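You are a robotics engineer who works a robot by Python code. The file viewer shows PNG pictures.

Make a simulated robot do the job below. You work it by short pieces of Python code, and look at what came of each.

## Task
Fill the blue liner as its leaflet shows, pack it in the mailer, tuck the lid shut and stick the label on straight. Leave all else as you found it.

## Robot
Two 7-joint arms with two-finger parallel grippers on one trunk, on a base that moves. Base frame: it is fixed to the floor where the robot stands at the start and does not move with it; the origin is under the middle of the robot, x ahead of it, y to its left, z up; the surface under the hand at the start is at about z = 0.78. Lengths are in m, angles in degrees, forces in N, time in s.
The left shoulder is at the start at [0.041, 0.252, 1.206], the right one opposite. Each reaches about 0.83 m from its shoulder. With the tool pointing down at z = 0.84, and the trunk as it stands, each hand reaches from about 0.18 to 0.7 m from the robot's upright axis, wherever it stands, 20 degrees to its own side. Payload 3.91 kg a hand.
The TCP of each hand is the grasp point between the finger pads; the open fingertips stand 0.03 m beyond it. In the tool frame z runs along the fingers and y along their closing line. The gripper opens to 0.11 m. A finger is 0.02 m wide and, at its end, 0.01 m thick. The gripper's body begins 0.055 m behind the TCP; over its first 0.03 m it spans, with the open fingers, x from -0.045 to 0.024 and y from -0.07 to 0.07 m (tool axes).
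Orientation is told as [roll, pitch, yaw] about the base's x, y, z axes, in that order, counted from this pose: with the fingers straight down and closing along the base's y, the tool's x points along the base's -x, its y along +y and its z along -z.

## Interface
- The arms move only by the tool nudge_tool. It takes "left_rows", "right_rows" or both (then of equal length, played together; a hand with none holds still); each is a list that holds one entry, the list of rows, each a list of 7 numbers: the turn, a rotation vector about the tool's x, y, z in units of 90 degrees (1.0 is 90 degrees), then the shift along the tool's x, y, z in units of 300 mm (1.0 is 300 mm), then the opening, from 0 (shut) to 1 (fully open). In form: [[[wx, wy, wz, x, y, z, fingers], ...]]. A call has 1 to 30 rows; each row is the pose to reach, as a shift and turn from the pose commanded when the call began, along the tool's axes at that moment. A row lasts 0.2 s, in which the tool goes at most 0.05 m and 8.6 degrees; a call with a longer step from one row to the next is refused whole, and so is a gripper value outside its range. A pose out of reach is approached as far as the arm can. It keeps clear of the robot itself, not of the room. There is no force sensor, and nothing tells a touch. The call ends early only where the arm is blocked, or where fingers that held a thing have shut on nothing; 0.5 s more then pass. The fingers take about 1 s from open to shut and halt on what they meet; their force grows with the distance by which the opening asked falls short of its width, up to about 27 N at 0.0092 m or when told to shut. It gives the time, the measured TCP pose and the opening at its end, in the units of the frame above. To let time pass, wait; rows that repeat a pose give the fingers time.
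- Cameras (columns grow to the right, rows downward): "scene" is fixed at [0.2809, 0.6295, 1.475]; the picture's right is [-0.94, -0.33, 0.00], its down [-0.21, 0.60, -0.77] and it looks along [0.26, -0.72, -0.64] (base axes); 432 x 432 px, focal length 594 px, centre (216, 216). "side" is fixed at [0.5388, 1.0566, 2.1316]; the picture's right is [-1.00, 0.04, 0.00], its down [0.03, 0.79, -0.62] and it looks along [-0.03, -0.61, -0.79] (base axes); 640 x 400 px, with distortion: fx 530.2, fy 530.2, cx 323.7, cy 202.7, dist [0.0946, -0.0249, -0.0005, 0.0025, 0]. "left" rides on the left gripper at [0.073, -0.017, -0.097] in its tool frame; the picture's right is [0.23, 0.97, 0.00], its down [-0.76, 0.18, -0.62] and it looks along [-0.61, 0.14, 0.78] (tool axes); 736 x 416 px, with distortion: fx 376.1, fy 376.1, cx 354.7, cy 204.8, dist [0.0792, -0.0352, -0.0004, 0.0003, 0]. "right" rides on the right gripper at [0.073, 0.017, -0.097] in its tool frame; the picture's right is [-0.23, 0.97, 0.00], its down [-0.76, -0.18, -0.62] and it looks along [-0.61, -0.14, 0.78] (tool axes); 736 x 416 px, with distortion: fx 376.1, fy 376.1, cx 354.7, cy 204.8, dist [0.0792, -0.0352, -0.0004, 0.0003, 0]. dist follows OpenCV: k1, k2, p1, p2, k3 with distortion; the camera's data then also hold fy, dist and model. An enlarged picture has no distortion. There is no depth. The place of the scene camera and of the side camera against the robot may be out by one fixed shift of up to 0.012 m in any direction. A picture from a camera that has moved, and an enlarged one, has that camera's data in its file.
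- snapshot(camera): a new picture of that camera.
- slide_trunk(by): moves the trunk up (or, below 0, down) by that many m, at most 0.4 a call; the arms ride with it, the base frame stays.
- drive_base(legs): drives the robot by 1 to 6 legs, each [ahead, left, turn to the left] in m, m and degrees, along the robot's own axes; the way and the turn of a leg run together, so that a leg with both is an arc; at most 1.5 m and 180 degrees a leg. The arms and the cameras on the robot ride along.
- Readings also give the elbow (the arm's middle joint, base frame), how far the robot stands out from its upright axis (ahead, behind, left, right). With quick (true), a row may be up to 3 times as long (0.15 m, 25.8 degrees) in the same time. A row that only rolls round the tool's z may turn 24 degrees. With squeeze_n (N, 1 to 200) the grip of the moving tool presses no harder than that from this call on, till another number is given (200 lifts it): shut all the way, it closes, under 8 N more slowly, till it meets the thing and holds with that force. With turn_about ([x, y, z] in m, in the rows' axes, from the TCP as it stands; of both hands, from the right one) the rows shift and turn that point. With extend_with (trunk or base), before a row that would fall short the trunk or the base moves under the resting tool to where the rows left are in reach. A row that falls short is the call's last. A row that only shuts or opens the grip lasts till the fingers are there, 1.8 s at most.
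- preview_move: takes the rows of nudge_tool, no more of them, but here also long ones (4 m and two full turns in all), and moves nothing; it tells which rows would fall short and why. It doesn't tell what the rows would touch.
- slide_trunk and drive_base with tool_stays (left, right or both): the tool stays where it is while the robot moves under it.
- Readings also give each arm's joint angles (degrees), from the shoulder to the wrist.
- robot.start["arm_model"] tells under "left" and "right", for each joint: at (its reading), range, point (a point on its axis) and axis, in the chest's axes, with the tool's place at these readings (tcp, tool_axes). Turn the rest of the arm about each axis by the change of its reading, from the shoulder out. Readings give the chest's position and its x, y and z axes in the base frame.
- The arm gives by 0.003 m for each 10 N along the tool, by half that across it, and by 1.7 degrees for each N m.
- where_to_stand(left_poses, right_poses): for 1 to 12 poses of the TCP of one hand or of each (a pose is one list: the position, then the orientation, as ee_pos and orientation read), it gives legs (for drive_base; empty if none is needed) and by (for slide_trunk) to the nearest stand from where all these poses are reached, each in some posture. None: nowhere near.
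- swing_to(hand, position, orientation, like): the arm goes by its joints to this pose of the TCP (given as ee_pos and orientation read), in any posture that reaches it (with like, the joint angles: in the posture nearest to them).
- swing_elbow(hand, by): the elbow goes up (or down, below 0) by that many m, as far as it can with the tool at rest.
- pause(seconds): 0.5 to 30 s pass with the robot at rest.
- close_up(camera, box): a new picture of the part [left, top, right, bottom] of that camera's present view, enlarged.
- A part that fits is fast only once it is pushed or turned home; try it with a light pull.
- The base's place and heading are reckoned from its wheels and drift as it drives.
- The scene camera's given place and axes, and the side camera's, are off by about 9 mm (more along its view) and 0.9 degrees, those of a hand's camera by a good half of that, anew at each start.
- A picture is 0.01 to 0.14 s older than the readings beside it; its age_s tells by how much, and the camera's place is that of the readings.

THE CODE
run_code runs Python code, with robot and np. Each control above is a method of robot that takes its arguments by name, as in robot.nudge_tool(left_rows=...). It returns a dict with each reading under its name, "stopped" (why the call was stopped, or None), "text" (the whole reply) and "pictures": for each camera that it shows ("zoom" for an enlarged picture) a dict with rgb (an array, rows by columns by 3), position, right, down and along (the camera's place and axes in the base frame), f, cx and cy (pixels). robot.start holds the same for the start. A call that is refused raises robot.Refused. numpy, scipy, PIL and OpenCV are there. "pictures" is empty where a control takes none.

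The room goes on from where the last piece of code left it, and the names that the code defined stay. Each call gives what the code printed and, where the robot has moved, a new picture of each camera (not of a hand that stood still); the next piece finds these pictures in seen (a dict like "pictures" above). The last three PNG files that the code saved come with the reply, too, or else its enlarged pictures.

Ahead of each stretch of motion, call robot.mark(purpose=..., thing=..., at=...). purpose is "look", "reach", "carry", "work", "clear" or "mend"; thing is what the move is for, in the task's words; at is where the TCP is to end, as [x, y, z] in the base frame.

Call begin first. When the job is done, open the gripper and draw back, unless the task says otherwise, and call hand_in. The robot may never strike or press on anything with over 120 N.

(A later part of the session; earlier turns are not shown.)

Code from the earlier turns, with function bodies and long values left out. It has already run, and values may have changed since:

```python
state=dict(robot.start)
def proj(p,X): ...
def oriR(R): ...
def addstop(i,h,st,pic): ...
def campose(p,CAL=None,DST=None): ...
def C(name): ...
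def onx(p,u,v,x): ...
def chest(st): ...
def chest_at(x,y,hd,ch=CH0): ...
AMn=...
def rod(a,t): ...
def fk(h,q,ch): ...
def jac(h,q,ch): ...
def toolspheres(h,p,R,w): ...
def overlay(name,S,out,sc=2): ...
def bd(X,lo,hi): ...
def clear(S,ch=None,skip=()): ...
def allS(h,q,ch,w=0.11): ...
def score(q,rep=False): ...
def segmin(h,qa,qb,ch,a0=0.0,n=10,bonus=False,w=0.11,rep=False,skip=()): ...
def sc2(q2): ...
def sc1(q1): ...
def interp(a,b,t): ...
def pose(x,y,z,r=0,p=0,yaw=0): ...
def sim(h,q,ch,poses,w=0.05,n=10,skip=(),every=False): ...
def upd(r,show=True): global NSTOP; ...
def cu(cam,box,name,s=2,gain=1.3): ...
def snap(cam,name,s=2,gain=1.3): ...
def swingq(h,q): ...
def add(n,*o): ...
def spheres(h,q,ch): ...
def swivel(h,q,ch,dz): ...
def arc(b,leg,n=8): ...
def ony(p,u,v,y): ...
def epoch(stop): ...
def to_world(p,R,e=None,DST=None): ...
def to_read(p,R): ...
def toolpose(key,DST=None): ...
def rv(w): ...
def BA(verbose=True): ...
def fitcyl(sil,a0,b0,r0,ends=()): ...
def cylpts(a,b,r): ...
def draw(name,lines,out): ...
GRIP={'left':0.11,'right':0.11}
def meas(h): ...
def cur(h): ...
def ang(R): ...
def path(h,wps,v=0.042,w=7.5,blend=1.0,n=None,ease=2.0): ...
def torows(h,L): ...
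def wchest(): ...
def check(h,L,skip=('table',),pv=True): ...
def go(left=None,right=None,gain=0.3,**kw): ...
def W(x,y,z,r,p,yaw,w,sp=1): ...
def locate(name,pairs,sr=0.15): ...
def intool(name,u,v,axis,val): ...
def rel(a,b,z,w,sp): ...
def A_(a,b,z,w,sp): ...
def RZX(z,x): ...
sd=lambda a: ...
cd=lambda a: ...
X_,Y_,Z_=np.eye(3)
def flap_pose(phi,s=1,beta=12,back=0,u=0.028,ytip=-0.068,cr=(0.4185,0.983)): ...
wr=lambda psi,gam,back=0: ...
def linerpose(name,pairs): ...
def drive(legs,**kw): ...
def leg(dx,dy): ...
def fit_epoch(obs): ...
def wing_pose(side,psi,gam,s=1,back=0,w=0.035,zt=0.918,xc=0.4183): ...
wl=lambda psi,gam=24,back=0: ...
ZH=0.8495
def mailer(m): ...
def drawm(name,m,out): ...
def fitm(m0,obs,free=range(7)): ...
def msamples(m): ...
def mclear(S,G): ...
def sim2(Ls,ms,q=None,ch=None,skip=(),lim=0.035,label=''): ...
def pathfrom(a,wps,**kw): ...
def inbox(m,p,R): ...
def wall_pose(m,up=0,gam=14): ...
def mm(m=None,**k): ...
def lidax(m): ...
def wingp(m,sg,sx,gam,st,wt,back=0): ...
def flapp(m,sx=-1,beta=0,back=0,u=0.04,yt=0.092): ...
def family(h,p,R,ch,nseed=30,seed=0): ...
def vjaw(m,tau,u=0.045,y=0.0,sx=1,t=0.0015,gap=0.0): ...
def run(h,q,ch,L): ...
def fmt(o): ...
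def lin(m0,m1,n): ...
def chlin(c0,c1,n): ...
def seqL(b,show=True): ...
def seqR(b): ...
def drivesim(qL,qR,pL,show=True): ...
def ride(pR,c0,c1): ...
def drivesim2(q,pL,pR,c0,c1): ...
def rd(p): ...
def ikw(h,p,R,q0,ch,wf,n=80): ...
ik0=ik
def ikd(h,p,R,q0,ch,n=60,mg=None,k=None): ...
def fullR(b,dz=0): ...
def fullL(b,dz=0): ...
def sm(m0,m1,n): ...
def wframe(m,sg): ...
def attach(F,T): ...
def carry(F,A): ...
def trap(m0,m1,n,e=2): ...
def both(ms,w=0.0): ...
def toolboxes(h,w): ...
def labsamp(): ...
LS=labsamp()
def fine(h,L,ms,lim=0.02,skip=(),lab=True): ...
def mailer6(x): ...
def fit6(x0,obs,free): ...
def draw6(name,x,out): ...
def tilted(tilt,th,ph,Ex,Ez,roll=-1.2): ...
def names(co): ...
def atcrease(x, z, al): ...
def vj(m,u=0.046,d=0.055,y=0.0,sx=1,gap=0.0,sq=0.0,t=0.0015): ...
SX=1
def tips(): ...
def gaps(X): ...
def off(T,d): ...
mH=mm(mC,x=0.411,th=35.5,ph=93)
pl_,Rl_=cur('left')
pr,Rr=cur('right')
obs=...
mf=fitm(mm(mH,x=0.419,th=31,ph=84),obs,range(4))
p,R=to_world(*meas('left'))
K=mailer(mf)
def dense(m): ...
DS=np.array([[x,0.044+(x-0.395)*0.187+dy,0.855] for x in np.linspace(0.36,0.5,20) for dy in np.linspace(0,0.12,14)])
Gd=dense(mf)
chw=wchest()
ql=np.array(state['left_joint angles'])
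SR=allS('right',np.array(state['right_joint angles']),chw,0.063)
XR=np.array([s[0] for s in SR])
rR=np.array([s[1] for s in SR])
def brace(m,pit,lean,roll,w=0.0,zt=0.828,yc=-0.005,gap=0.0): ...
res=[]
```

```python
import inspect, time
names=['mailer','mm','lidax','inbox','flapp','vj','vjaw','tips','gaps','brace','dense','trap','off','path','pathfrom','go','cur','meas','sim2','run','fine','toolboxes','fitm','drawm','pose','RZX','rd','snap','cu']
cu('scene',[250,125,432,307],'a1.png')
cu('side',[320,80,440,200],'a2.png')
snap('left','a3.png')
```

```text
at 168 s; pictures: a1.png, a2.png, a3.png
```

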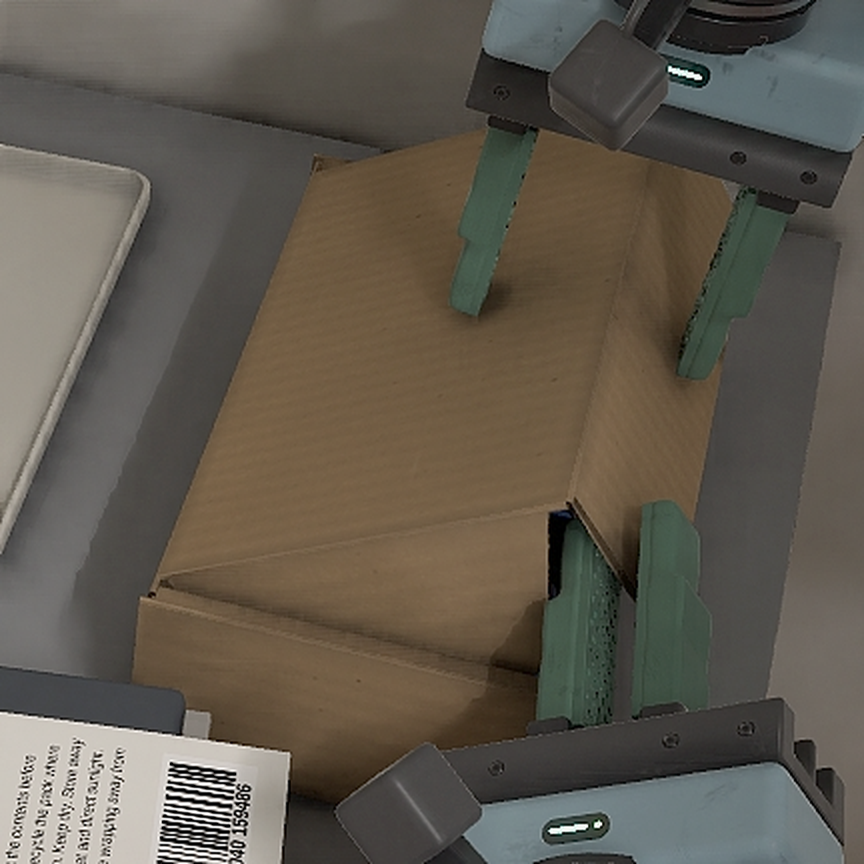

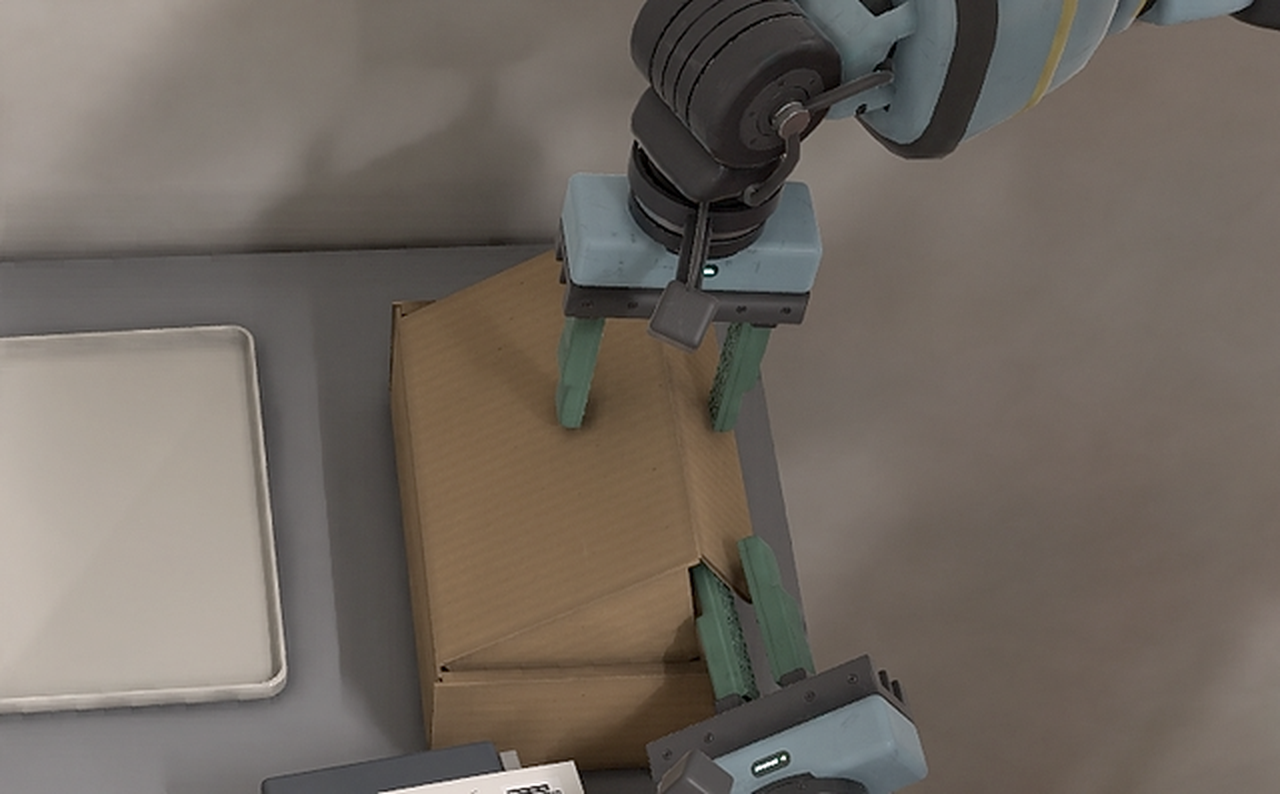

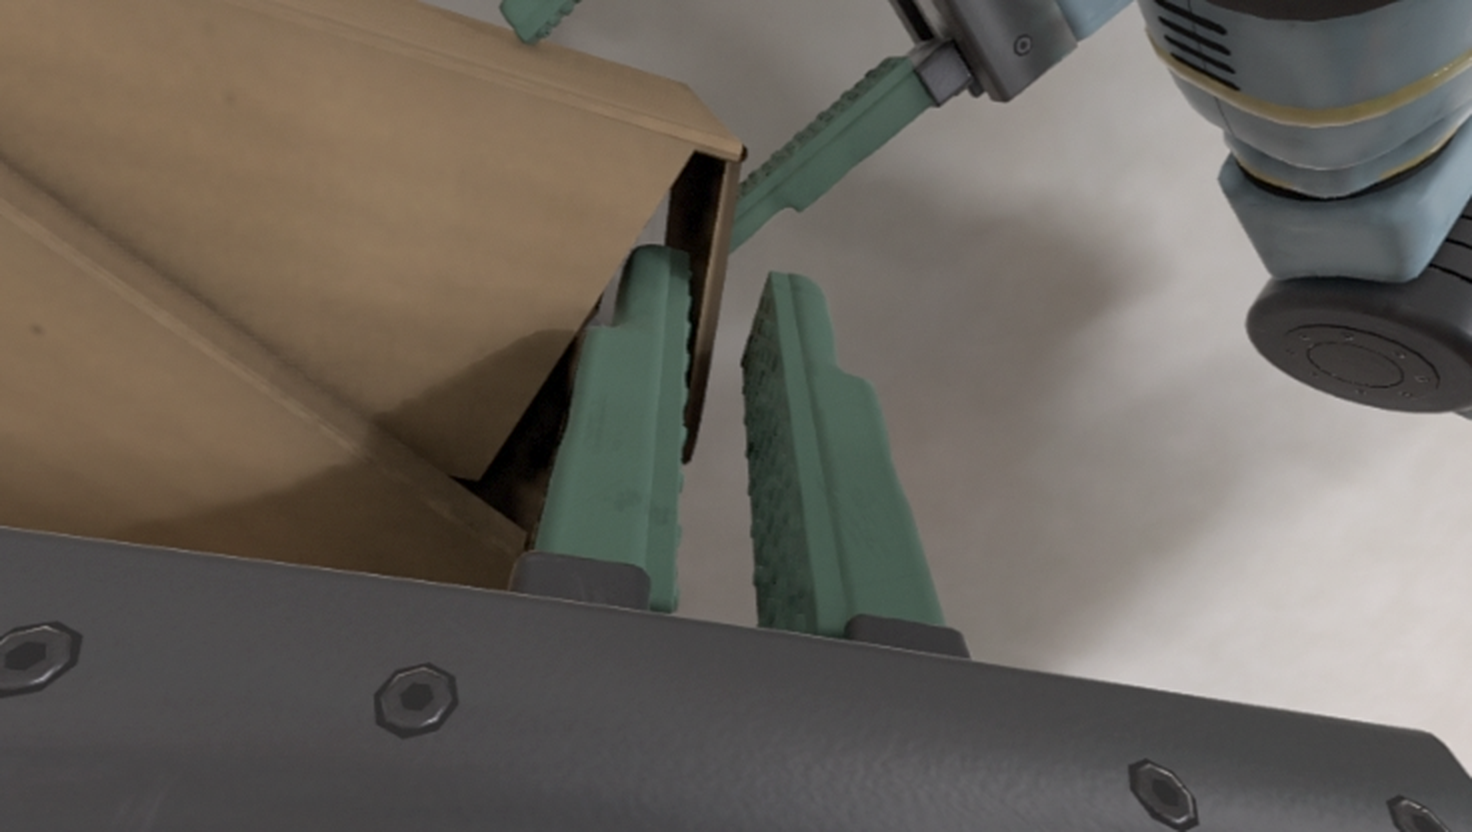

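```python
def boxpts(h,w,st=0.012):
    S=[]
    for k,(lo,hi) in toolboxes(h,max(w,0.003)).items():
        ax=[np.linspace(a,b,max(2,int(np.ceil((b-a)/st))+1)) for a,b in zip(lo,hi)]
        G=np.stack(np.meshgrid(*ax,indexing='ij'),-1).reshape(-1,3)
        on=np.any(np.isclose(G,lo)|np.isclose(G,hi),axis=1);S.append(G[on])
    return np.vstack(S)
def tooltool(TL,TR):
    G=TR[0]+boxpts('right',TR[2])@TR[1].T;X=(G-TL[0])@TL[1]
    d={k:bd(X,*b).min() for k,b in toolboxes('left',max(TL[2],0.003)).items()};k=min(d,key=d.get);return d[k],k
# dispenser surface samples
cs_=np.array([(0.395,0.044),(0.502,0.064),(0.481,0.178),(0.376,0.160)]);u_,v_=np.meshgrid(np.linspace(0,1,16),np.linspace(0,1,16));u_=u_.ravel()[:,None];v_=v_.ravel()[:,None]
top_=(1-u_)*((1-v_)*cs_[0]+v_*cs_[1])+u_*((1-v_)*cs_[3]+v_*cs_[2]);edge_=top_[((u_==0)|(u_==1)|(v_==0)|(v_==1)).ravel()]
DSP=np.vstack([np.c_[top_,np.full(len(top_),0.854)]]+[np.c_[edge_,np.full(len(edge_),z)] for z in np.arange(0.78,0.85,0.01)])
def toolto(h,T,G,nof=False):
    X=(G-T[0])@T[1];d={k:bd(X,*b).min() for k,b in toolboxes(h,max(T[2],0.003)).items() if not(nof and k[0]=='f')};k=min(d,key=d.get);return d[k],k
ch=wchest();qL=np.array(state['left_joint angles'])
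TRs=[vj(mf,u=0.0355,d=0.047,sx=SX),vj(mm(mf,ph=107),u=0.0355,d=0.047,sx=SX),vj(mm(mf,ph=105,th=22),u=0.0355,d=0.047,sx=SX)]
Gd=dense(mf)[::3]
import itertools
res=[]
t0=time.time()
for pit,lean,roll,w,yc in itertools.product((45,55,65),(0,10,20),(-30,-45,-60,-80),(0.0,0.04),(0.015,0.04)):
    T,k,cp=brace(mf,pit,lean,roll,w,zt=0.833,yc=yc)
    dt=min(tooltool(T,t) for t in TRs);dd=toolto('left',T,np.vstack([DSP,LS]));dm=toolto('left',T,Gd,True)
    if min(dt[0],dd[0],dm[0])<0.008:continue
    wr=T[0]-0.19*T[1][:,2];re=np.linalg.norm(wr-[0.01,0.444,1.207])
    res.append((re,pit,lean,roll,w,yc,k,cp.round(3),round(dt[0],3),dt[1],round(dd[0],3),round(dm[0],3)))
res.sort(key=lambda r:r[0])
for r in res[:45]:print('%.3f'%r[0],*r[1:])
print(time.time()-t0)
```

```text
0.590 55 10 -45 0.0 0.04 f+ [0.001 0.046 0.849] 0.033 wrist 0.009 0.01
0.593 45 10 -30 0.04 0.04 f+ [0.001 0.018 0.849] 0.041 body 0.016 0.01
0.597 45 0 -60 0.04 0.04 f+ [-0.018  0.014  0.86 ] 0.032 body 0.013 0.013
0.600 45 0 -80 0.04 0.04 f- [0.001 0.054 0.849] 0.029 body 0.02 0.008
0.601 55 10 -45 0.04 0.04 f+ [0.    0.006 0.85 ] 0.016 wrist 0.03 0.018
0.606 55 10 -30 0.04 0.04 f+ [0.001 0.014 0.849] 0.024 body 0.033 0.017
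0.607 45 0 -45 0.04 0.04 f+ [-0.004  0.022  0.852] 0.044 body 0.016 0.02
0.608 65 10 -30 0.0 0.04 f+ [0.001 0.046 0.849] 0.012 wrist 0.028 0.013
0.609 45 10 -30 0.04 0.015 f+ [ 0.001 -0.01   0.849] 0.024 body 0.033 0.01
0.610 55 0 -80 0.0 0.04 f+ [0.001 0.038 0.845] 0.035 body 0.012 0.015
0.611 55 0 -30 0.0 0.04 f+ [0.001 0.05  0.84 ] 0.044 body 0.026 0.01
0.611 55 0 -60 0.0 0.04 f+ [0.001 0.038 0.836] 0.041 body 0.011 0.021
0.612 55 0 -45 0.0 0.04 f+ [0.001 0.042 0.836] 0.041 body 0.016 0.022
0.612 45 0 -30 0.04 0.04 f+ [0.001 0.03  0.849] 0.053 body 0.022 0.016
0.615 55 0 -80 0.04 0.04 f- [0.001 0.042 0.84 ] 0.011 body 0.036 0.015
0.618 55 0 -60 0.04 0.04 f+ [-0.007  0.01   0.854] 0.024 body 0.031 0.024
0.623 45 0 -45 0.04 0.015 f+ [-0.007 -0.006  0.854] 0.031 body 0.033 0.02
0.624 55 0 -45 0.04 0.04 f+ [0.001 0.018 0.849] 0.035 body 0.034 0.036
0.625 55 0 -30 0.04 0.04 f+ [0.001 0.026 0.849] 0.037 body 0.04 0.023
0.627 65 0 -80 0.0 0.04 f+ [0.001 0.038 0.849] 0.015 body 0.029 0.024
0.628 55 0 -30 0.0 0.015 f+ [0.001 0.022 0.836] 0.024 body 0.046 0.01
0.628 65 0 -60 0.0 0.04 f+ [0.001 0.038 0.836] 0.026 body 0.027 0.031
0.628 55 0 -60 0.0 0.015 f+ [0.001 0.022 0.849] 0.022 body 0.031 0.012
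0.628 65 0 -30 0.0 0.04 f+ [0.001 0.046 0.836] 0.023 body 0.042 0.017
0.628 45 0 -30 0.04 0.015 f+ [0.001 0.002 0.849] 0.038 body 0.039 0.016
0.628 65 0 -45 0.0 0.04 f+ [0.001 0.042 0.836] 0.026 body 0.032 0.026
0.628 55 0 -45 0.0 0.015 f+ [0.001 0.026 0.849] 0.027 body 0.036 0.022
0.641 55 0 -45 0.04 0.015 f+ [-0.004 -0.01   0.852] 0.02 body 0.054 0.035
0.641 55 0 -30 0.04 0.015 f+ [0.001 0.002 0.849] 0.024 body 0.06 0.023
0.643 65 0 -30 0.04 0.04 f+ [0.001 0.026 0.849] 0.024 body 0.056 0.028
0.644 65 0 -60 0.04 0.04 f+ [0.001 0.006 0.849] 0.011 body 0.048 0.04
0.646 65 0 -45 0.04 0.04 f+ [0.001 0.014 0.849] 0.022 body 0.05 0.039
0.646 65 0 -45 0.0 0.015 f+ [0.001 0.022 0.849] 0.01 body 0.052 0.026
0.661 65 0 -30 0.04 0.015 f+ [ 0.001 -0.002  0.845] 0.012 body 0.077 0.028
1.6620285511016846
at 168 s; pictures: none, as the robot has not moved
```

```python
def brace2(m,pit,lean,roll,w,yc,zt=0.834,gap=0.0):
    z=np.array([sd(lean),-cd(lean)*cd(pit),-cd(lean)*sd(pit)]);R=RZX(z,Z_)@rv([0,0,np.radians(roll)])
    cs=[R@[sx*0.01,w/2+0.01,0.03] for sx in(1,-1)];c=min(cs,key=lambda c:c[0])
    p=np.array([0.05,yc,zt])-c;B=toolboxes('left',w)
    for it in range(25):
        X=(G0-p)@R;dd={k:bd(X,*B[k]) for k in B if k[0]=='f'};k=min(dd,key=lambda k:dd[k].min());dm=dd[k].min()
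        if dm<0.0008:break
        p=p-X_*dm*0.9
    return inbox(m,p+gap*X_,R)+(w,),k,G0[dd[k].argmin()]
yy,zz=np.meshgrid(np.arange(-0.02,0.1,0.001),np.arange(0.82,0.8496,0.001));G0=np.c_[np.full(yy.size,0.0013),yy.ravel(),zz.ravel()]
yy,ss=np.meshgrid(np.arange(-0.02,0.1,0.001),np.arange(0,0.03,0.002));G0=np.vstack([G0,np.c_[-ss.ravel()*cd(30),yy.ravel(),ZH+0.0015+ss.ravel()*sd(30)]])
res=[]
for pit,lean,roll,w,yc in itertools.product((48,54,60),(0,4,8),(-25,-35,-45),(0.0125,0.025,0.04),(0.01,0.02,0.03)):
    T,k,cp=brace2(mf,pit,lean,roll,w,yc)
    dt=min(tooltool(T,t) for t in TRs);dd=toolto('left',T,np.vstack([DSP,LS]));dm=toolto('left',T,Gd,True)
    if min(dt[0],dd[0],dm[0])<0.014:continue
    wr=T[0]-0.19*T[1][:,2];re=np.linalg.norm(wr-[0.01,0.444,1.207])
    res.append((re,pit,lean,roll,w,yc,k,cp.round(3),round(dt[0],3),dt[1],round(dd[0],3),round(dm[0],3)))
res.sort(key=lambda r:r[0])
for r in res[:30]:print('%.3f'%r[0],*r[1:])
```

```text
0.605 60 8 -45 0.0125 0.03 f+ [0.001 0.039 0.849] 0.024 wrist 0.018 0.018
0.607 60 8 -35 0.0125 0.03 f+ [0.001 0.039 0.849] 0.024 body 0.024 0.016
0.607 60 8 -35 0.025 0.03 f+ [0.001 0.039 0.849] 0.03 body 0.02 0.017
0.607 60 8 -35 0.04 0.03 f+ [0.001 0.039 0.849] 0.038 body 0.015 0.017
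0.608 54 4 -35 0.0125 0.03 f+ [0.001 0.041 0.849] 0.036 body 0.022 0.014
0.610 54 4 -35 0.025 0.03 f+ [0.001 0.041 0.849] 0.042 body 0.019 0.014
0.610 60 8 -45 0.04 0.02 f+ [0.001 0.029 0.849] 0.03 wrist 0.016 0.017
0.611 60 8 -45 0.025 0.02 f+ [0.001 0.029 0.849] 0.023 wrist 0.021 0.017
0.612 60 8 -45 0.0125 0.02 f+ [0.001 0.029 0.849] 0.017 wrist 0.026 0.017
0.612 54 4 -35 0.04 0.03 f+ [0.001 0.041 0.849] 0.049 body 0.015 0.015
0.613 54 4 -45 0.0125 0.02 f+ [0.001 0.031 0.849] 0.034 body 0.021 0.016
0.614 60 8 -35 0.0125 0.02 f+ [0.001 0.029 0.849] 0.017 body 0.033 0.016
0.614 60 8 -35 0.025 0.02 f+ [0.001 0.029 0.849] 0.024 body 0.028 0.017
0.614 60 8 -35 0.04 0.02 f+ [0.001 0.029 0.849] 0.031 body 0.024 0.017
0.614 54 4 -45 0.025 0.02 f+ [0.001 0.031 0.849] 0.039 body 0.017 0.016
0.615 54 4 -35 0.0125 0.02 f+ [0.001 0.031 0.849] 0.029 body 0.03 0.014
0.616 60 4 -45 0.0125 0.03 f+ [0.001 0.039 0.849] 0.031 body 0.022 0.024
0.616 60 4 -45 0.025 0.03 f+ [0.001 0.039 0.849] 0.037 body 0.018 0.024
0.617 54 4 -35 0.025 0.02 f+ [0.001 0.031 0.849] 0.035 body 0.027 0.014
0.617 60 4 -35 0.0125 0.03 f+ [0.001 0.038 0.848] 0.026 body 0.031 0.018
0.617 60 8 -45 0.04 0.01 f+ [0.001 0.019 0.849] 0.023 wrist 0.024 0.016
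0.618 60 8 -45 0.025 0.01 f+ [0.001 0.019 0.849] 0.016 wrist 0.03 0.016
0.618 60 4 -35 0.025 0.03 f+ [0.001 0.038 0.848] 0.032 body 0.027 0.019
0.618 54 0 -45 0.0125 0.03 f+ [0.001 0.03  0.834] 0.043 body 0.019 0.022
0.619 54 4 -35 0.04 0.02 f+ [0.001 0.031 0.849] 0.043 body 0.023 0.015
0.619 54 0 -35 0.0125 0.03 f+ [0.001 0.03  0.834] 0.038 body 0.028 0.016
0.619 60 4 -35 0.04 0.03 f+ [0.001 0.038 0.848] 0.04 body 0.023 0.019
0.620 54 0 -45 0.025 0.03 f+ [0.001 0.03  0.834] 0.049 body 0.015 0.022
0.620 54 4 -45 0.0125 0.01 f+ [0.001 0.021 0.849] 0.025 body 0.029 0.016
0.621 54 4 -45 0.025 0.01 f+ [0.001 0.021 0.849] 0.031 body 0.025 0.016
at 168 s; pictures: none, as the robot has not moved
```

```python
BK=dict(pit=58,lean=6,roll=-38,w=0.0125,yc=0.025)
TB,k,cp=brace2(mf,**BK);print(TB[0],oriR(TB[1]),k,cp)
p0,Rl=cur('left');w0=GRIP['left'];print(p0,Rl.round(2),w0)
W1=(p0-0.024*Rl[:,2]-0.003*Rl[:,0],Rl,w0,0.3)
W2=(p0-0.045*Rl[:,2]-0.003*Rl[:,0]+[0,0,0.004],Rl,w0,0.6)
def attip(t,R,w): return (np.array(t)-0.03*R[:,2],R,w)
Rm=interp((p0,Rl),TB,0.55)[1]
W3=attip([0.315,0.022,0.905],Rm,w0)
W4=attip([0.385,0.020,0.905],TB[1],w0)
L1=path('left',[W1,W2,W3,W4])
q1=sim2({'left':L1},mf);fine('left',L1,mf,0.025)
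for i,T in enumerate(L1):print(i,(T[0]+0.03*T[1][:,2]).round(3),'%.3f %s'%toolto('left',T,np.vstack([DSP,LS])),'%.3f %s'%tooltool(T,TRs[0]),'%.3f %s'%toolto('left',T,dense(mf)))
TB1=(TB[0]-0.035*TB[1][:,2]+[0.012,0,0],TB[1],w0);TB2=(TB[0]+[0.008,0,0],TB[1],w0,0.6)
L2=pathfrom(W4,[TB1,TB2,TB+(0.2,)])
q2=sim2({'left':L2},mf,q=q1);fine('left',L2,mf,0.025)
for i,T in enumerate(L2):print(i,(T[0]+0.03*T[1][:,2]).round(3),'%.3f %s'%toolto('left',T,np.vstack([DSP,LS])),'%.3f %s'%tooltool(T,TRs[0]),'%.3f %s'%toolto('left',T,dense(mf)))
r=robot.preview_move(left_rows=[torows('left',L1+L2)]);print(r['text'])
```

```text
[ 0.4363 -0.0733  0.8582] [ 21.4152  25.0484 144.671 ] f+ [0.0013 0.034  0.848 ]
[0.2765 0.001  0.8896] [[ 0.52 -0.84  0.14]
 [ 0.25 -0.01 -0.97]
 [ 0.82  0.54  0.2 ]] 0.0125
 left 14 [ 128.   15. -140.   94.   92.  -16. -115.] el [0.324 0.366 1.293] e0.000 table 0.014@2 label 0.015@4 lid 0.019@8 flap -0.001@0 wingL 0.003@1 walls 0.020@1 arms 0.043
  fine left lid 0.0180(f+@7) flap 0.0031(f-@0) wingL 0.0040(f-@0) walls 0.0184(f-b@1) label 0.0144(body@4)
0 [ 0.28  -0.025  0.895] 0.017 body 0.084 f+ 0.004 f-
1 [ 0.278 -0.016  0.892] 0.018 body 0.093 f+ 0.005 f-
2 [ 0.275 -0.001  0.889] 0.018 body 0.108 f+ 0.010 f-
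3 [0.276 0.013 0.889] 0.015 body 0.110 f+ 0.022 f-
4 [0.284 0.015 0.892] 0.014 body 0.106 f+ 0.024 f-
5 [0.292 0.016 0.896] 0.017 body 0.101 f+ 0.024 f+
6 [0.301 0.018 0.899] 0.020 body 0.097 f+ 0.019 f+
7 [0.309 0.02  0.902] 0.024 body 0.094 f+b 0.018 f+
8 [0.32  0.021 0.904] 0.027 body 0.086 body 0.019 f+
9 [0.335 0.021 0.904] 0.035 body 0.068 body 0.020 f+
10 [0.352 0.02  0.904] 0.045 f- 0.053 body 0.021 f+
11 [0.369 0.02  0.904] 0.046 f- 0.039 body 0.025 f+
12 [0.381 0.02  0.905] 0.043 f- 0.029 body 0.029 f+
13 [0.385 0.02  0.905] 0.043 f- 0.027 body 0.031 f+
 left 8 [  99.    2. -116.   47.  109.  -33. -154.] el [0.296 0.283 1.143] e0.000 lid 0.004@7 wingL 0.028@1 walls 0.003@7 arms 0.030
  fine left lid 0.0013(f+@7) wingL 0.0243(body@7) walls 0.0016(f+@7)
0 [0.39  0.013 0.902] 0.041 f- 0.023 body 0.027 f+
1 [ 0.404 -0.008  0.892] 0.047 f- 0.021 body 0.022 f+
2 [ 0.424 -0.036  0.879] 0.053 body 0.019 body 0.020 f+
3 [ 0.44  -0.062  0.865] 0.040 body 0.020 body 0.017 f+
4 [ 0.447 -0.078  0.849] 0.030 body 0.033 body 0.010 f+
5 [ 0.445 -0.087  0.836] 0.027 body 0.031 body 0.006 f+
6 [ 0.441 -0.089  0.833] 0.027 body 0.028 body 0.002 f+
7 [ 0.44  -0.089  0.833] 0.026 body 0.026 body 0.000 f+
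every row is in reach
at 168 s; pictures: scene, side
```

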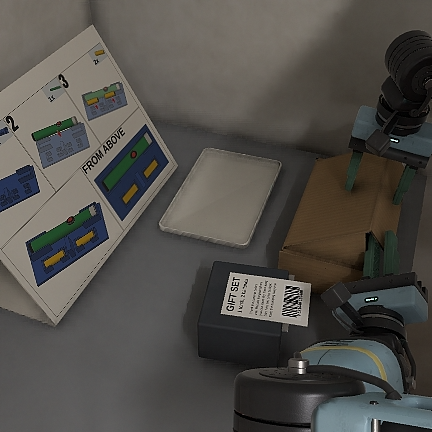

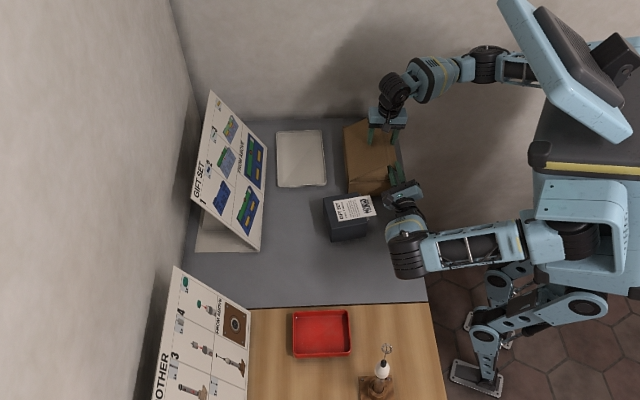

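```python
print(AMn['left']['rng'].T)
q,o,Q=run('left',qL,wchest(),L1+L2)
for i,x in enumerate(Q):
    J=fk('left',x,wchest())[2];print(i,x.round(0),J[3].round(3),J[5].round(3),'%.3f'%np.linalg.norm(J[5]-J[1]))
print(fk('left',qL,wchest())[2][1])
```

```text
[[ -66.  -23. -147.    2. -164. -115. -172.]
 [ 170.  147.  147.  144.  164.  115.  172.]]
0 [  84.   21. -125.   89.  -84.  -59.    7.] [0.309 0.406 1.06 ] [0.25  0.188 0.85 ] 0.500
1 [  84.   22. -125.   90.  -85.  -60.    7.] [0.309 0.413 1.059] [0.248 0.197 0.847] 0.497
2 [  83.   24. -125.   91.  -86.  -60.    6.] [0.309 0.425 1.059] [0.245 0.212 0.845] 0.490
3 [  85.   28. -126.   96.  -85.  -58.    5.] [0.314 0.442 1.067] [0.245 0.228 0.856] 0.475
4 [  88.   30. -125.  101.  -78.  -50.    0.] [0.322 0.455 1.087] [0.25  0.233 0.885] 0.454
5 [  92.   33. -125.  106.  -67.  -43.   -6.] [0.329 0.463 1.109] [0.256 0.232 0.916] 0.435
6 [  97.   33. -126.  109.  -54.  -37.  -13.] [0.336 0.464 1.134] [0.264 0.229 0.948] 0.421
7 [ 104.   33. -128.  111.  -40.  -33.  -20.] [0.342 0.457 1.167] [0.272 0.223 0.979] 0.411
8 [ 112.   30. -132.  112.  -26.  -29.  -24.] [0.345 0.442 1.204] [0.283 0.212 1.007] 0.410
9 [ 119.   26. -136.  109.  -13.  -24.  -27.] [0.342 0.42  1.241] [0.301 0.197 1.032] 0.419
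10 [ 125.   20. -142.  106.   -1.  -17.  -28.] [0.333 0.39  1.278] [0.32  0.179 1.054] 0.435
11 [ 129.   15. -145.  100.   28.   -9.  -50.] [0.322 0.366 1.301] [0.34  0.158 1.073] 0.456
12 [ 129.   14. -143.   96.   83.  -11. -104.] [0.32  0.36  1.302] [0.356 0.141 1.087] 0.474
13 [ 128.   15. -140.   94.   92.  -16. -115.] [0.324 0.366 1.293] [0.361 0.136 1.091] 0.481
14 [ 124.   17. -136.   92.   92.  -19. -118.] [0.329 0.37  1.276] [0.366 0.128 1.087] 0.490
15 [ 119.   16. -131.   84.   97.  -23. -126.] [0.332 0.36  1.248] [0.38  0.108 1.077] 0.516
16 [ 113.   12. -125.   73.  103.  -27. -137.] [0.328 0.34  1.215] [0.399 0.08  1.064] 0.551
17 [ 107.    8. -120.   60.  107.  -31. -147.] [0.318 0.315 1.183] [0.416 0.054 1.051] 0.584
18 [ 102.    4. -117.   51.  110.  -33. -153.] [0.306 0.295 1.158] [0.423 0.037 1.035] 0.604
19 [ 100.    2. -116.   46.  110.  -33. -156.] [0.297 0.283 1.144] [0.421 0.029 1.022] 0.613
20 [  99.    2. -116.   46.  109.  -33. -155.] [0.296 0.282 1.143] [0.417 0.027 1.019] 0.612
21 [  99.    2. -116.   47.  109.  -33. -154.] [0.296 0.283 1.143] [0.415 0.026 1.018] 0.611
[0.0108 0.4436 1.2073]
at 168 s; pictures: none, as the robot has not moved
```

```python
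def Rb(pit,lean,roll):
    z=np.array([sd(lean),-cd(lean)*cd(pit),-cd(lean)*sd(pit)]);return RZX(z,Z_)@rv([0,0,np.radians(roll)])
OB=np.vstack([DSP,LS]);Gm=dense(mf)
for (p3,l3),(p4,l4),l5 in itertools.product([(20,16)],[(42,18),(48,18),(42,24),(48,24)],(8,14)):
    W3=attip([0.318,0.020,0.905],Rb(p3,l3,-38),w0);W4=attip([0.39,0.012,0.90],Rb(p4,l4,-38),w0)
    TB1=attip(TB[0]+0.03*TB[1][:,2]-0.035*TB[1][:,2]+[0.012,0,0],Rb(56,l5,-38),w0)
    L1=path('left',[W1,W2,W3,W4]);L2=pathfrom(W4,[TB1+(0.8,),TB2,TB+(0.2,)])
    q,o,Q=run('left',qL,wchest(),L1+L2)
    print(p4,l4,l5,len(L1),len(L2),'dq',np.abs(np.diff(Q,axis=0)).max(0).round(0),'J6max',Q[:,5].max().round(0),'J3min',Q[:,2].min().round(0),Q[len(L1)-1].round(0),q.round(0),
      'ob %.3f tt %.3f m %.3f'%(min(toolto('left',T,OB)[0] for T in L1+L2),min(tooltool(T,TRs[0])[0] for T in L1+L2),min(toolto('left',T,Gm)[0] for T in (L1+L2)[3:-4])))
```

```text
42 18 8 12 8 dq [14.  9. 23. 14. 56. 17. 77.] J6max -6.0 J3min -146.0 [ 119.   22. -135.  102.    9.  -27.  -35.] [  99.    2. -114.   47.  106.  -34. -153.] ob 0.015 tt 0.021 m 0.015
42 18 14 12 10 dq [ 6.  9.  9. 11. 46.  8. 46.] J6max -11.0 J3min -143.0 [ 119.   22. -135.  102.    9.  -27.  -35.] [ 100.    1. -118.   47.  111.  -32. -154.] ob 0.015 tt 0.013 m 0.011
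48 18 8 13 8 dq [ 8.  5. 10. 13. 40. 10. 48.] J6max -10.0 J3min -141.0 [ 123.   17. -138.  101.   22.  -25.  -39.] [ 101.    1. -121.   47.  115.  -31. -155.] ob 0.015 tt 0.019 m 0.015
48 18 14 13 10 dq [ 6.  8.  9. 11. 41.  8. 43.] J6max -12.0 J3min -145.0 [ 123.   17. -138.  101.   22.  -25.  -39.] [ 100.    1. -118.   47.  111.  -32. -154.] ob 0.015 tt 0.012 m 0.011
42 24 8 13 9 dq [ 7.  8. 10. 12. 50. 11. 61.] J6max -6.0 J3min -145.0 [ 116.   22. -131.  104.   11.  -37.  -35.] [ 101.    1. -121.   47.  115.  -31. -155.] ob 0.014 tt 0.019 m 0.014
42 24 14 13 10 dq [ 6.  8.  9. 12. 34. 10. 41.] J6max -11.0 J3min -143.0 [ 116.   22. -131.  104.   11.  -37.  -35.] [ 100.    1. -117.   47.  111.  -32. -154.] ob 0.014 tt 0.013 m 0.011
48 24 8 13 9 dq [ 7.  6.  9. 12. 38. 11. 43.] J6max -14.0 J3min -139.0 [ 119.   19. -132.  103.   23.  -37.  -39.] [ 101.    1. -121.   47.  115.  -31. -155.] ob 0.015 tt 0.016 m 0.014
48 24 14 13 10 dq [ 6.  7.  9. 11. 30.  9. 37.] J6max -12.0 J3min -143.0 [ 119.   19. -132.  103.   23.  -37.  -39.] [ 100.    1. -117.   47.  111.  -32. -154.] ob 0.015 tt 0.012 m 0.011
at 168 s; pictures: none, as the robot has not moved
```

```python
for (p3,l3),(p4,l4),t4,l5 in itertools.product([(28,18)],[(56,16),(56,22),(62,18)],[(0.40,0.022,0.90),(0.42,0.012,0.895)],(8,)):
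    W3=attip([0.325,0.024,0.905],Rb(p3,l3,-38),w0);W4=attip(t4,Rb(p4,l4,-38),w0)
    TB1=attip(TB[0]+0.03*TB[1][:,2]-0.035*TB[1][:,2]+[0.012,0,0],Rb(58,l5,-38),w0)
    L1=path('left',[W1,W2,W3,W4]);L2=pathfrom(W4,[TB1+(0.7,),TB2,TB+(0.2,)])
    q,o,Q=run('left',qL,wchest(),L1+L2)
    print(p4,l4,t4,len(L1),len(L2),'dq',np.abs(np.diff(Q,axis=0)).max(0).round(0),'J6max',Q[:,5].max().round(0),'J3min',Q[:,2].min().round(0),Q[len(L1)-1].round(0),q.round(0),
      'ob %.3f tt %.3f m %.3f'%(min(toolto('left',T,OB)[0] for T in L1+L2),min(tooltool(T,TRs[0])[0] for T in L1+L2),min(toolto('left',T,Gm)[0] for T in (L1+L2)[3:-4])))
```

```text
56 16 (0.4, 0.022, 0.9) 14 9 dq [ 7.  6. 10. 11. 26.  8. 29.] J6max -13.0 J3min -144.0 [ 128.   13. -143.   98.   46.  -19.  -55.] [ 100.    1. -118.   47.  111.  -32. -154.] ob 0.015 tt 0.016 m 0.018
56 16 (0.42, 0.012, 0.895) 14 8 dq [ 8.  7. 11. 11. 24.  9. 30.] J6max -14.0 J3min -145.0 [ 127.   11. -145.   92.   52.  -15.  -60.] [ 100.    1. -118.   47.  111.  -32. -154.] ob 0.015 tt 0.019 m 0.019
56 22 (0.4, 0.022, 0.9) 14 9 dq [ 7.  6.  9. 11. 26.  9. 33.] J6max -17.0 J3min -140.0 [ 124.   16. -136.  100.   41.  -32.  -48.] [ 100.    1. -117.   47.  110.  -32. -154.] ob 0.015 tt 0.013 m 0.018
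56 22 (0.42, 0.012, 0.895) 14 9 dq [ 7.  6. 10. 10. 26.  9. 35.] J6max -13.0 J3min -144.0 [ 124.   14. -138.   95.   43.  -28.  -49.] [ 100.    1. -117.   47.  110.  -32. -154.] ob 0.015 tt 0.015 m 0.018
62 18 (0.4, 0.022, 0.9) 15 9 dq [ 7.  6.  8. 10. 17.  6. 22.] J6max -20.0 J3min -144.0 [ 130.    9. -143.   96.   61.  -24.  -59.] [ 100.    2. -116.   47.  109.  -33. -154.] ob 0.015 tt 0.010 m 0.017
62 18 (0.42, 0.012, 0.895) 15 9 dq [ 6.  7.  6.  9. 22.  7. 20.] J6max -24.0 J3min -141.0 [ 125.   11. -139.   90.   68.  -25.  -71.] [  99.    2. -114.   47.  106.  -34. -153.] ob 0.015 tt 0.012 m 0.018
at 168 s; pictures: none, as the robot has not moved
```

```python
W3=attip([0.325,0.024,0.905],Rb(28,18,-38),w0);W4=attip((0.425,0.020,0.895),Rb(61,15,-38),w0)
TB1=attip(TB[0]+0.03*TB[1][:,2]-0.03*TB[1][:,2]+[0.012,0,0],Rb(58,7,-38),w0)
L1=path('left',[W1[:3]+(0.22,),W2,W3,W4]);L2=pathfrom(W4,[TB1+(0.7,),TB2,TB+(0.2,)])
q,o,Q=run('left',qL,wchest(),L1+L2)
print(len(L1),len(L2),'dq',np.abs(np.diff(Q,axis=0)).max(0).round(0),'J6max',Q[:,5].max().round(0),Q[len(L1)-1].round(0),q.round(0),
      'ob %.3f tt %.3f m %.3f'%(min(toolto('left',T,OB)[0] for T in L1+L2),min(tooltool(T,TRs[0])[0] for T in L1+L2),min(toolto('left',T,Gm)[0] for T in (L1+L2)[4:-4])))
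sim2({'left':L1},mf)
if min(tooltool(T,TRs[0])[0] for T in L1)>0.014:
    robot.mark(purpose='reach',thing='back wall of the mailer',at=rd(W4))
    go(left=L1)
    cu('scene',[250,125,432,307],'a1.png');cu('side',[320,80,440,200],'a2.png');snap('right','a3.png')
    print(tips(),state['right_grip_width'])
```

```text
16 8 dq [ 6.  8.  8. 10. 31.  9. 31.] J6max -18.0 [ 127.   12. -142.   90.   76.  -20.  -83.] [  99.    2. -115.   47.  107.  -33. -154.] ob 0.015 tt 0.020 m 0.018
 left 16 [ 127.   12. -142.   90.   76.  -20.  -83.] el [0.321 0.347 1.287] e0.000 disp 0.034@15 table 0.014@3 label 0.015@0 lid 0.019@8 flap -0.001@0 wingL 0.003@1 walls 0.021@2 arms 0.048
STOPPED t: 171.1
left_ee_pos: [0.3095, 0.0482, 0.9104]
left_orientation: [60.6, 48.3, 175.0]
left_grip_width: 0.0132
left_joint angles: [99.8, 32.6, -124.7, 112.7, -32.7, -41.5, -24.9]
left_elbow: [0.3403, 0.4592, 1.1468]
right_ee_pos: [0.3096, -0.1213, 0.9209]
right_orientation: [5.4, 0.0, -89.7]
right_grip_width: 0.0625
right_joint angles: [85.3, 23.7, -70.7, 81.7, -114.8, 90.9, -63.8]
right_elbow: [0.004, -0.2376, 1.0919]
left joints allow a turn about the tool's z of: [170.0, -350.0]
trunk travel left (down, up): [-0.463, 0.052]
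robot x, y, heading: [-0.1361, 0.2376, -26.6]
stands out: [0.613, 0.28, 0.486, 0.437]
chest position: [-0.115, 0.2266, 1.2133]
chest axes: [[0.8494, -0.4219, -0.3171], [0.4449, 0.8956, 0.0001], [0.284, -0.1411, 0.9484]]
stopped in row 10 (right hand): the held thing left the tool; the commanded pose is now the measured one
[array([ 0.2797, -0.1213,  0.889 ]), array([ 0.342 , -0.1208,  0.8949])] 0.0625
at 171 s; pictures: scene, left, side, a1.png, a2.png, a3.png
```

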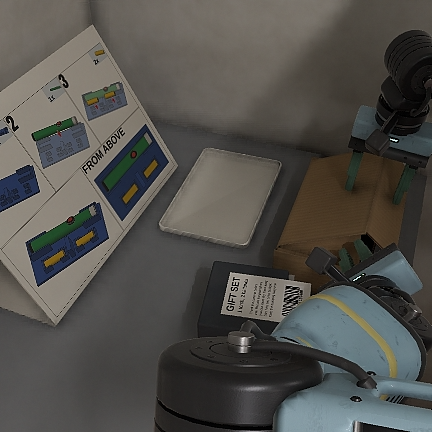

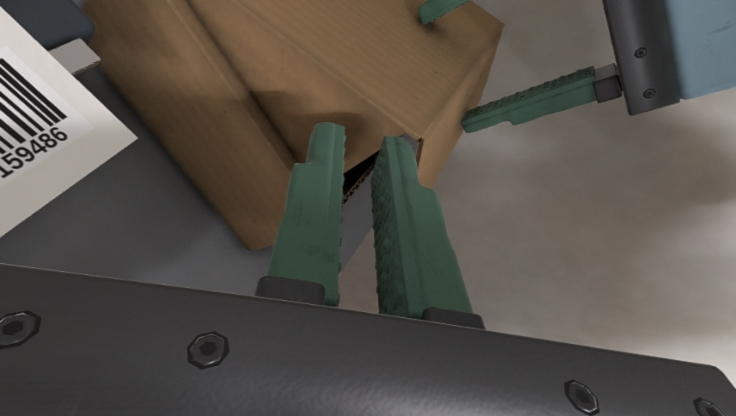

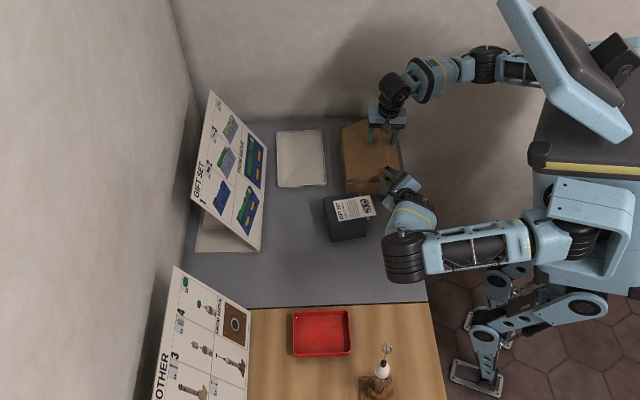

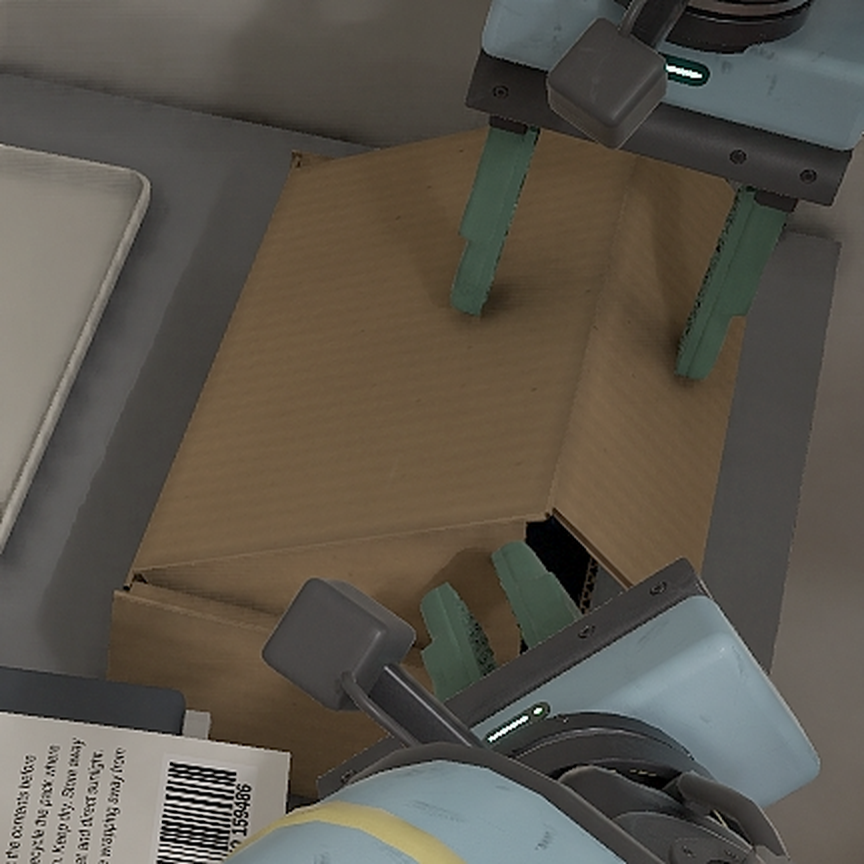

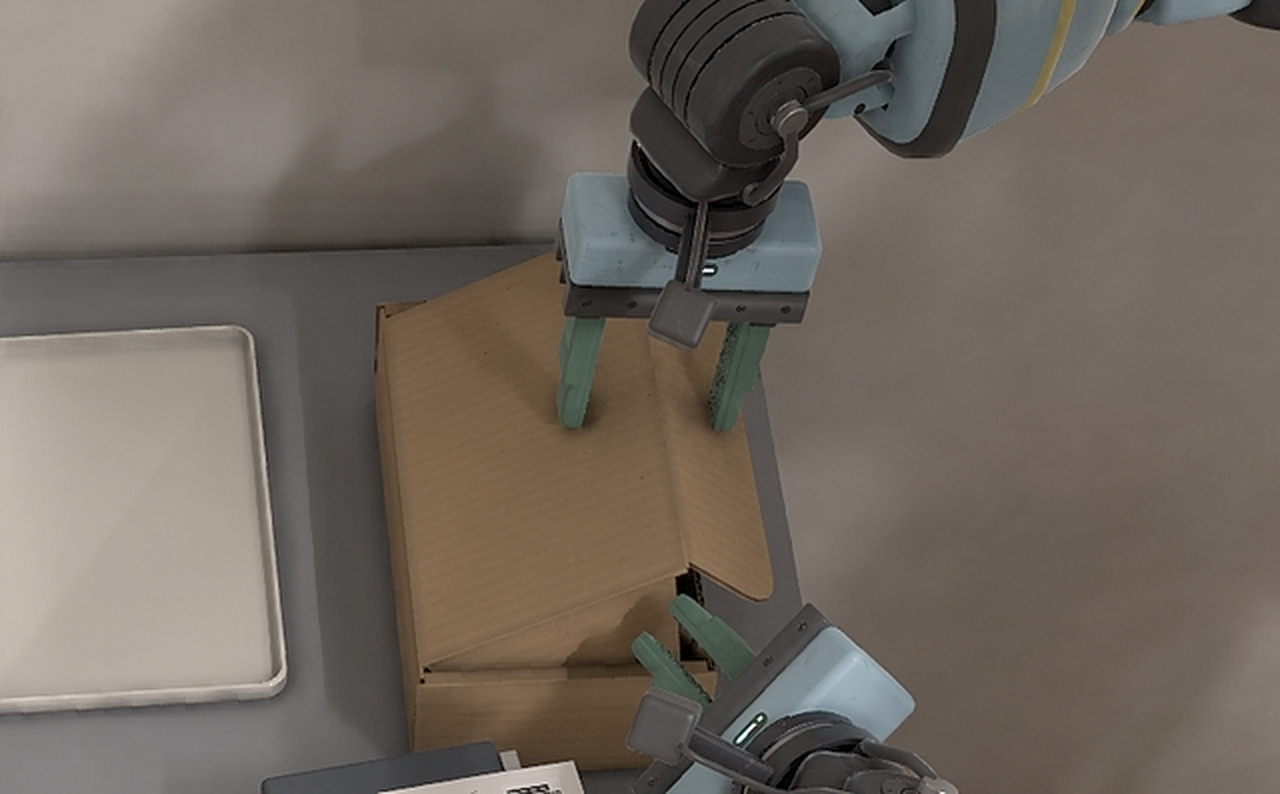

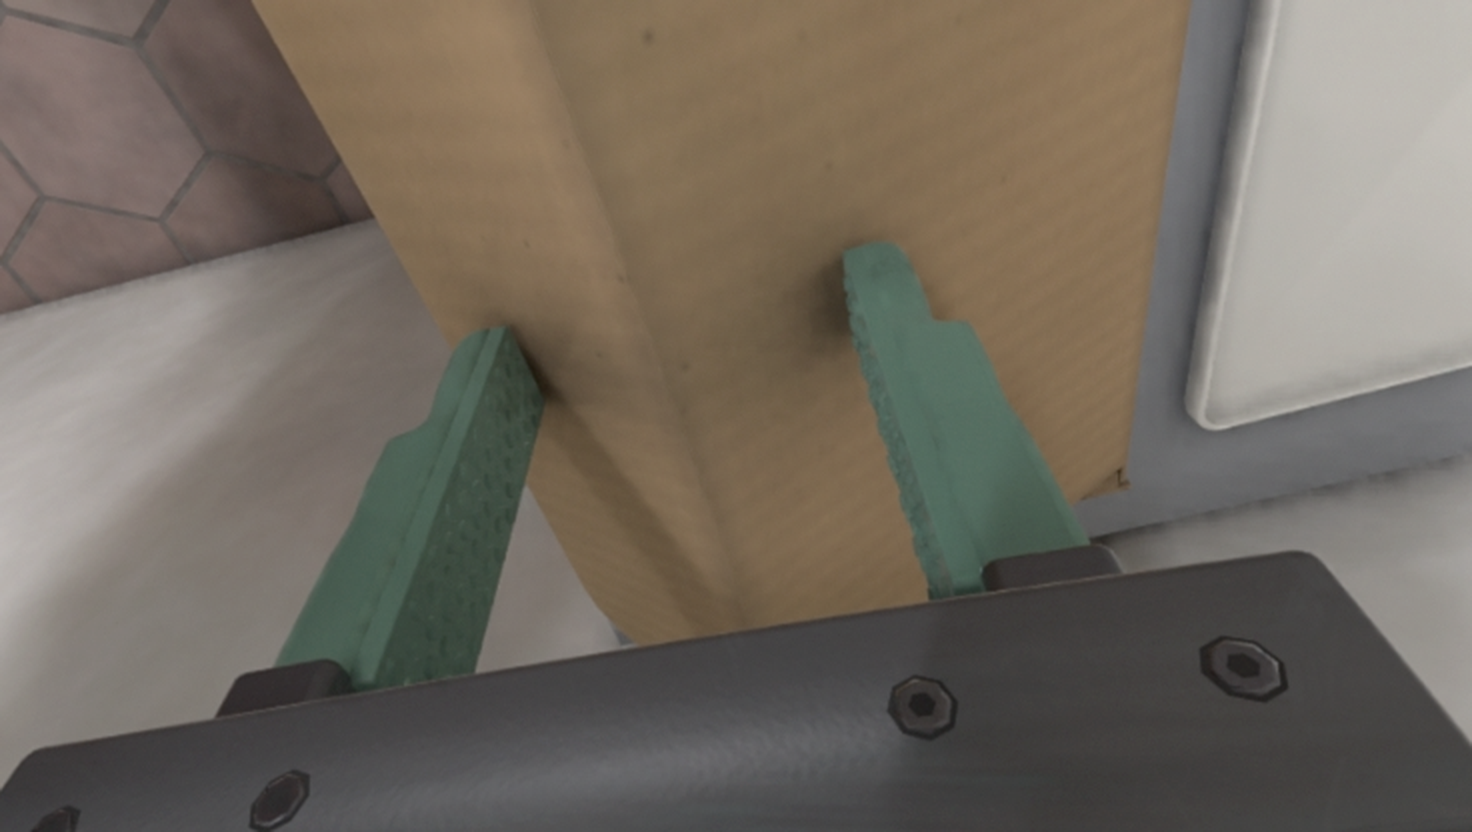

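```python
obs=[('a1','BLt',115,590),('a1','cL',553,513),('a1','BRt',293,152),('a2','BLt',420,684),('a2','BRt',378,305),('a2','cL',692,566),('a2','fL3',768,596),('a3','BRt',1130,488)]
m1=fitm(mm(mf,ph=68,th=28,x=0.427),obs,free=[0,1,2,3,6])
snap('left','a4.png')
drawm('a1',m1,'d1.png');drawm('a2',m1,'d2.png');drawm('a4',m1,'d3.png')
def gaps7(m):
    K=mailer(m);c=(K['cL']+K['cR'])/2;h=(K['hL']+K['hR'])/2;f=(K['fL4']+K['fR4'])/2;e=K['cL']-K['cR'];e/=np.linalg.norm(e);A,Bq=tips()
    for nm,t,o in(('near',A,f),('far',Bq,h)):
        u=(o-c)/np.linalg.norm(o-c);n=np.cross(u,e);n*=np.sign(n[2]) if nm=='far' else -np.sign(n[0]);print(nm,'along %.4f gap %.4f'%((t-c)@u,(t-c)@n-0.0015))
gaps7(m1)
```

```text
res [ 7.  2. -1.  2.  1. -3.  1. -1. -1. -1. -2.  2. -1. -2. -0. -0.] 
mailer [ 0.4267 -0.1202  1.1379 26.729  89.     90.     70.5771]
near along 0.0337 gap 0.0015
far along 0.0389 gap 0.0010
at 171 s; pictures: d1.png, d2.png, d3.png
```

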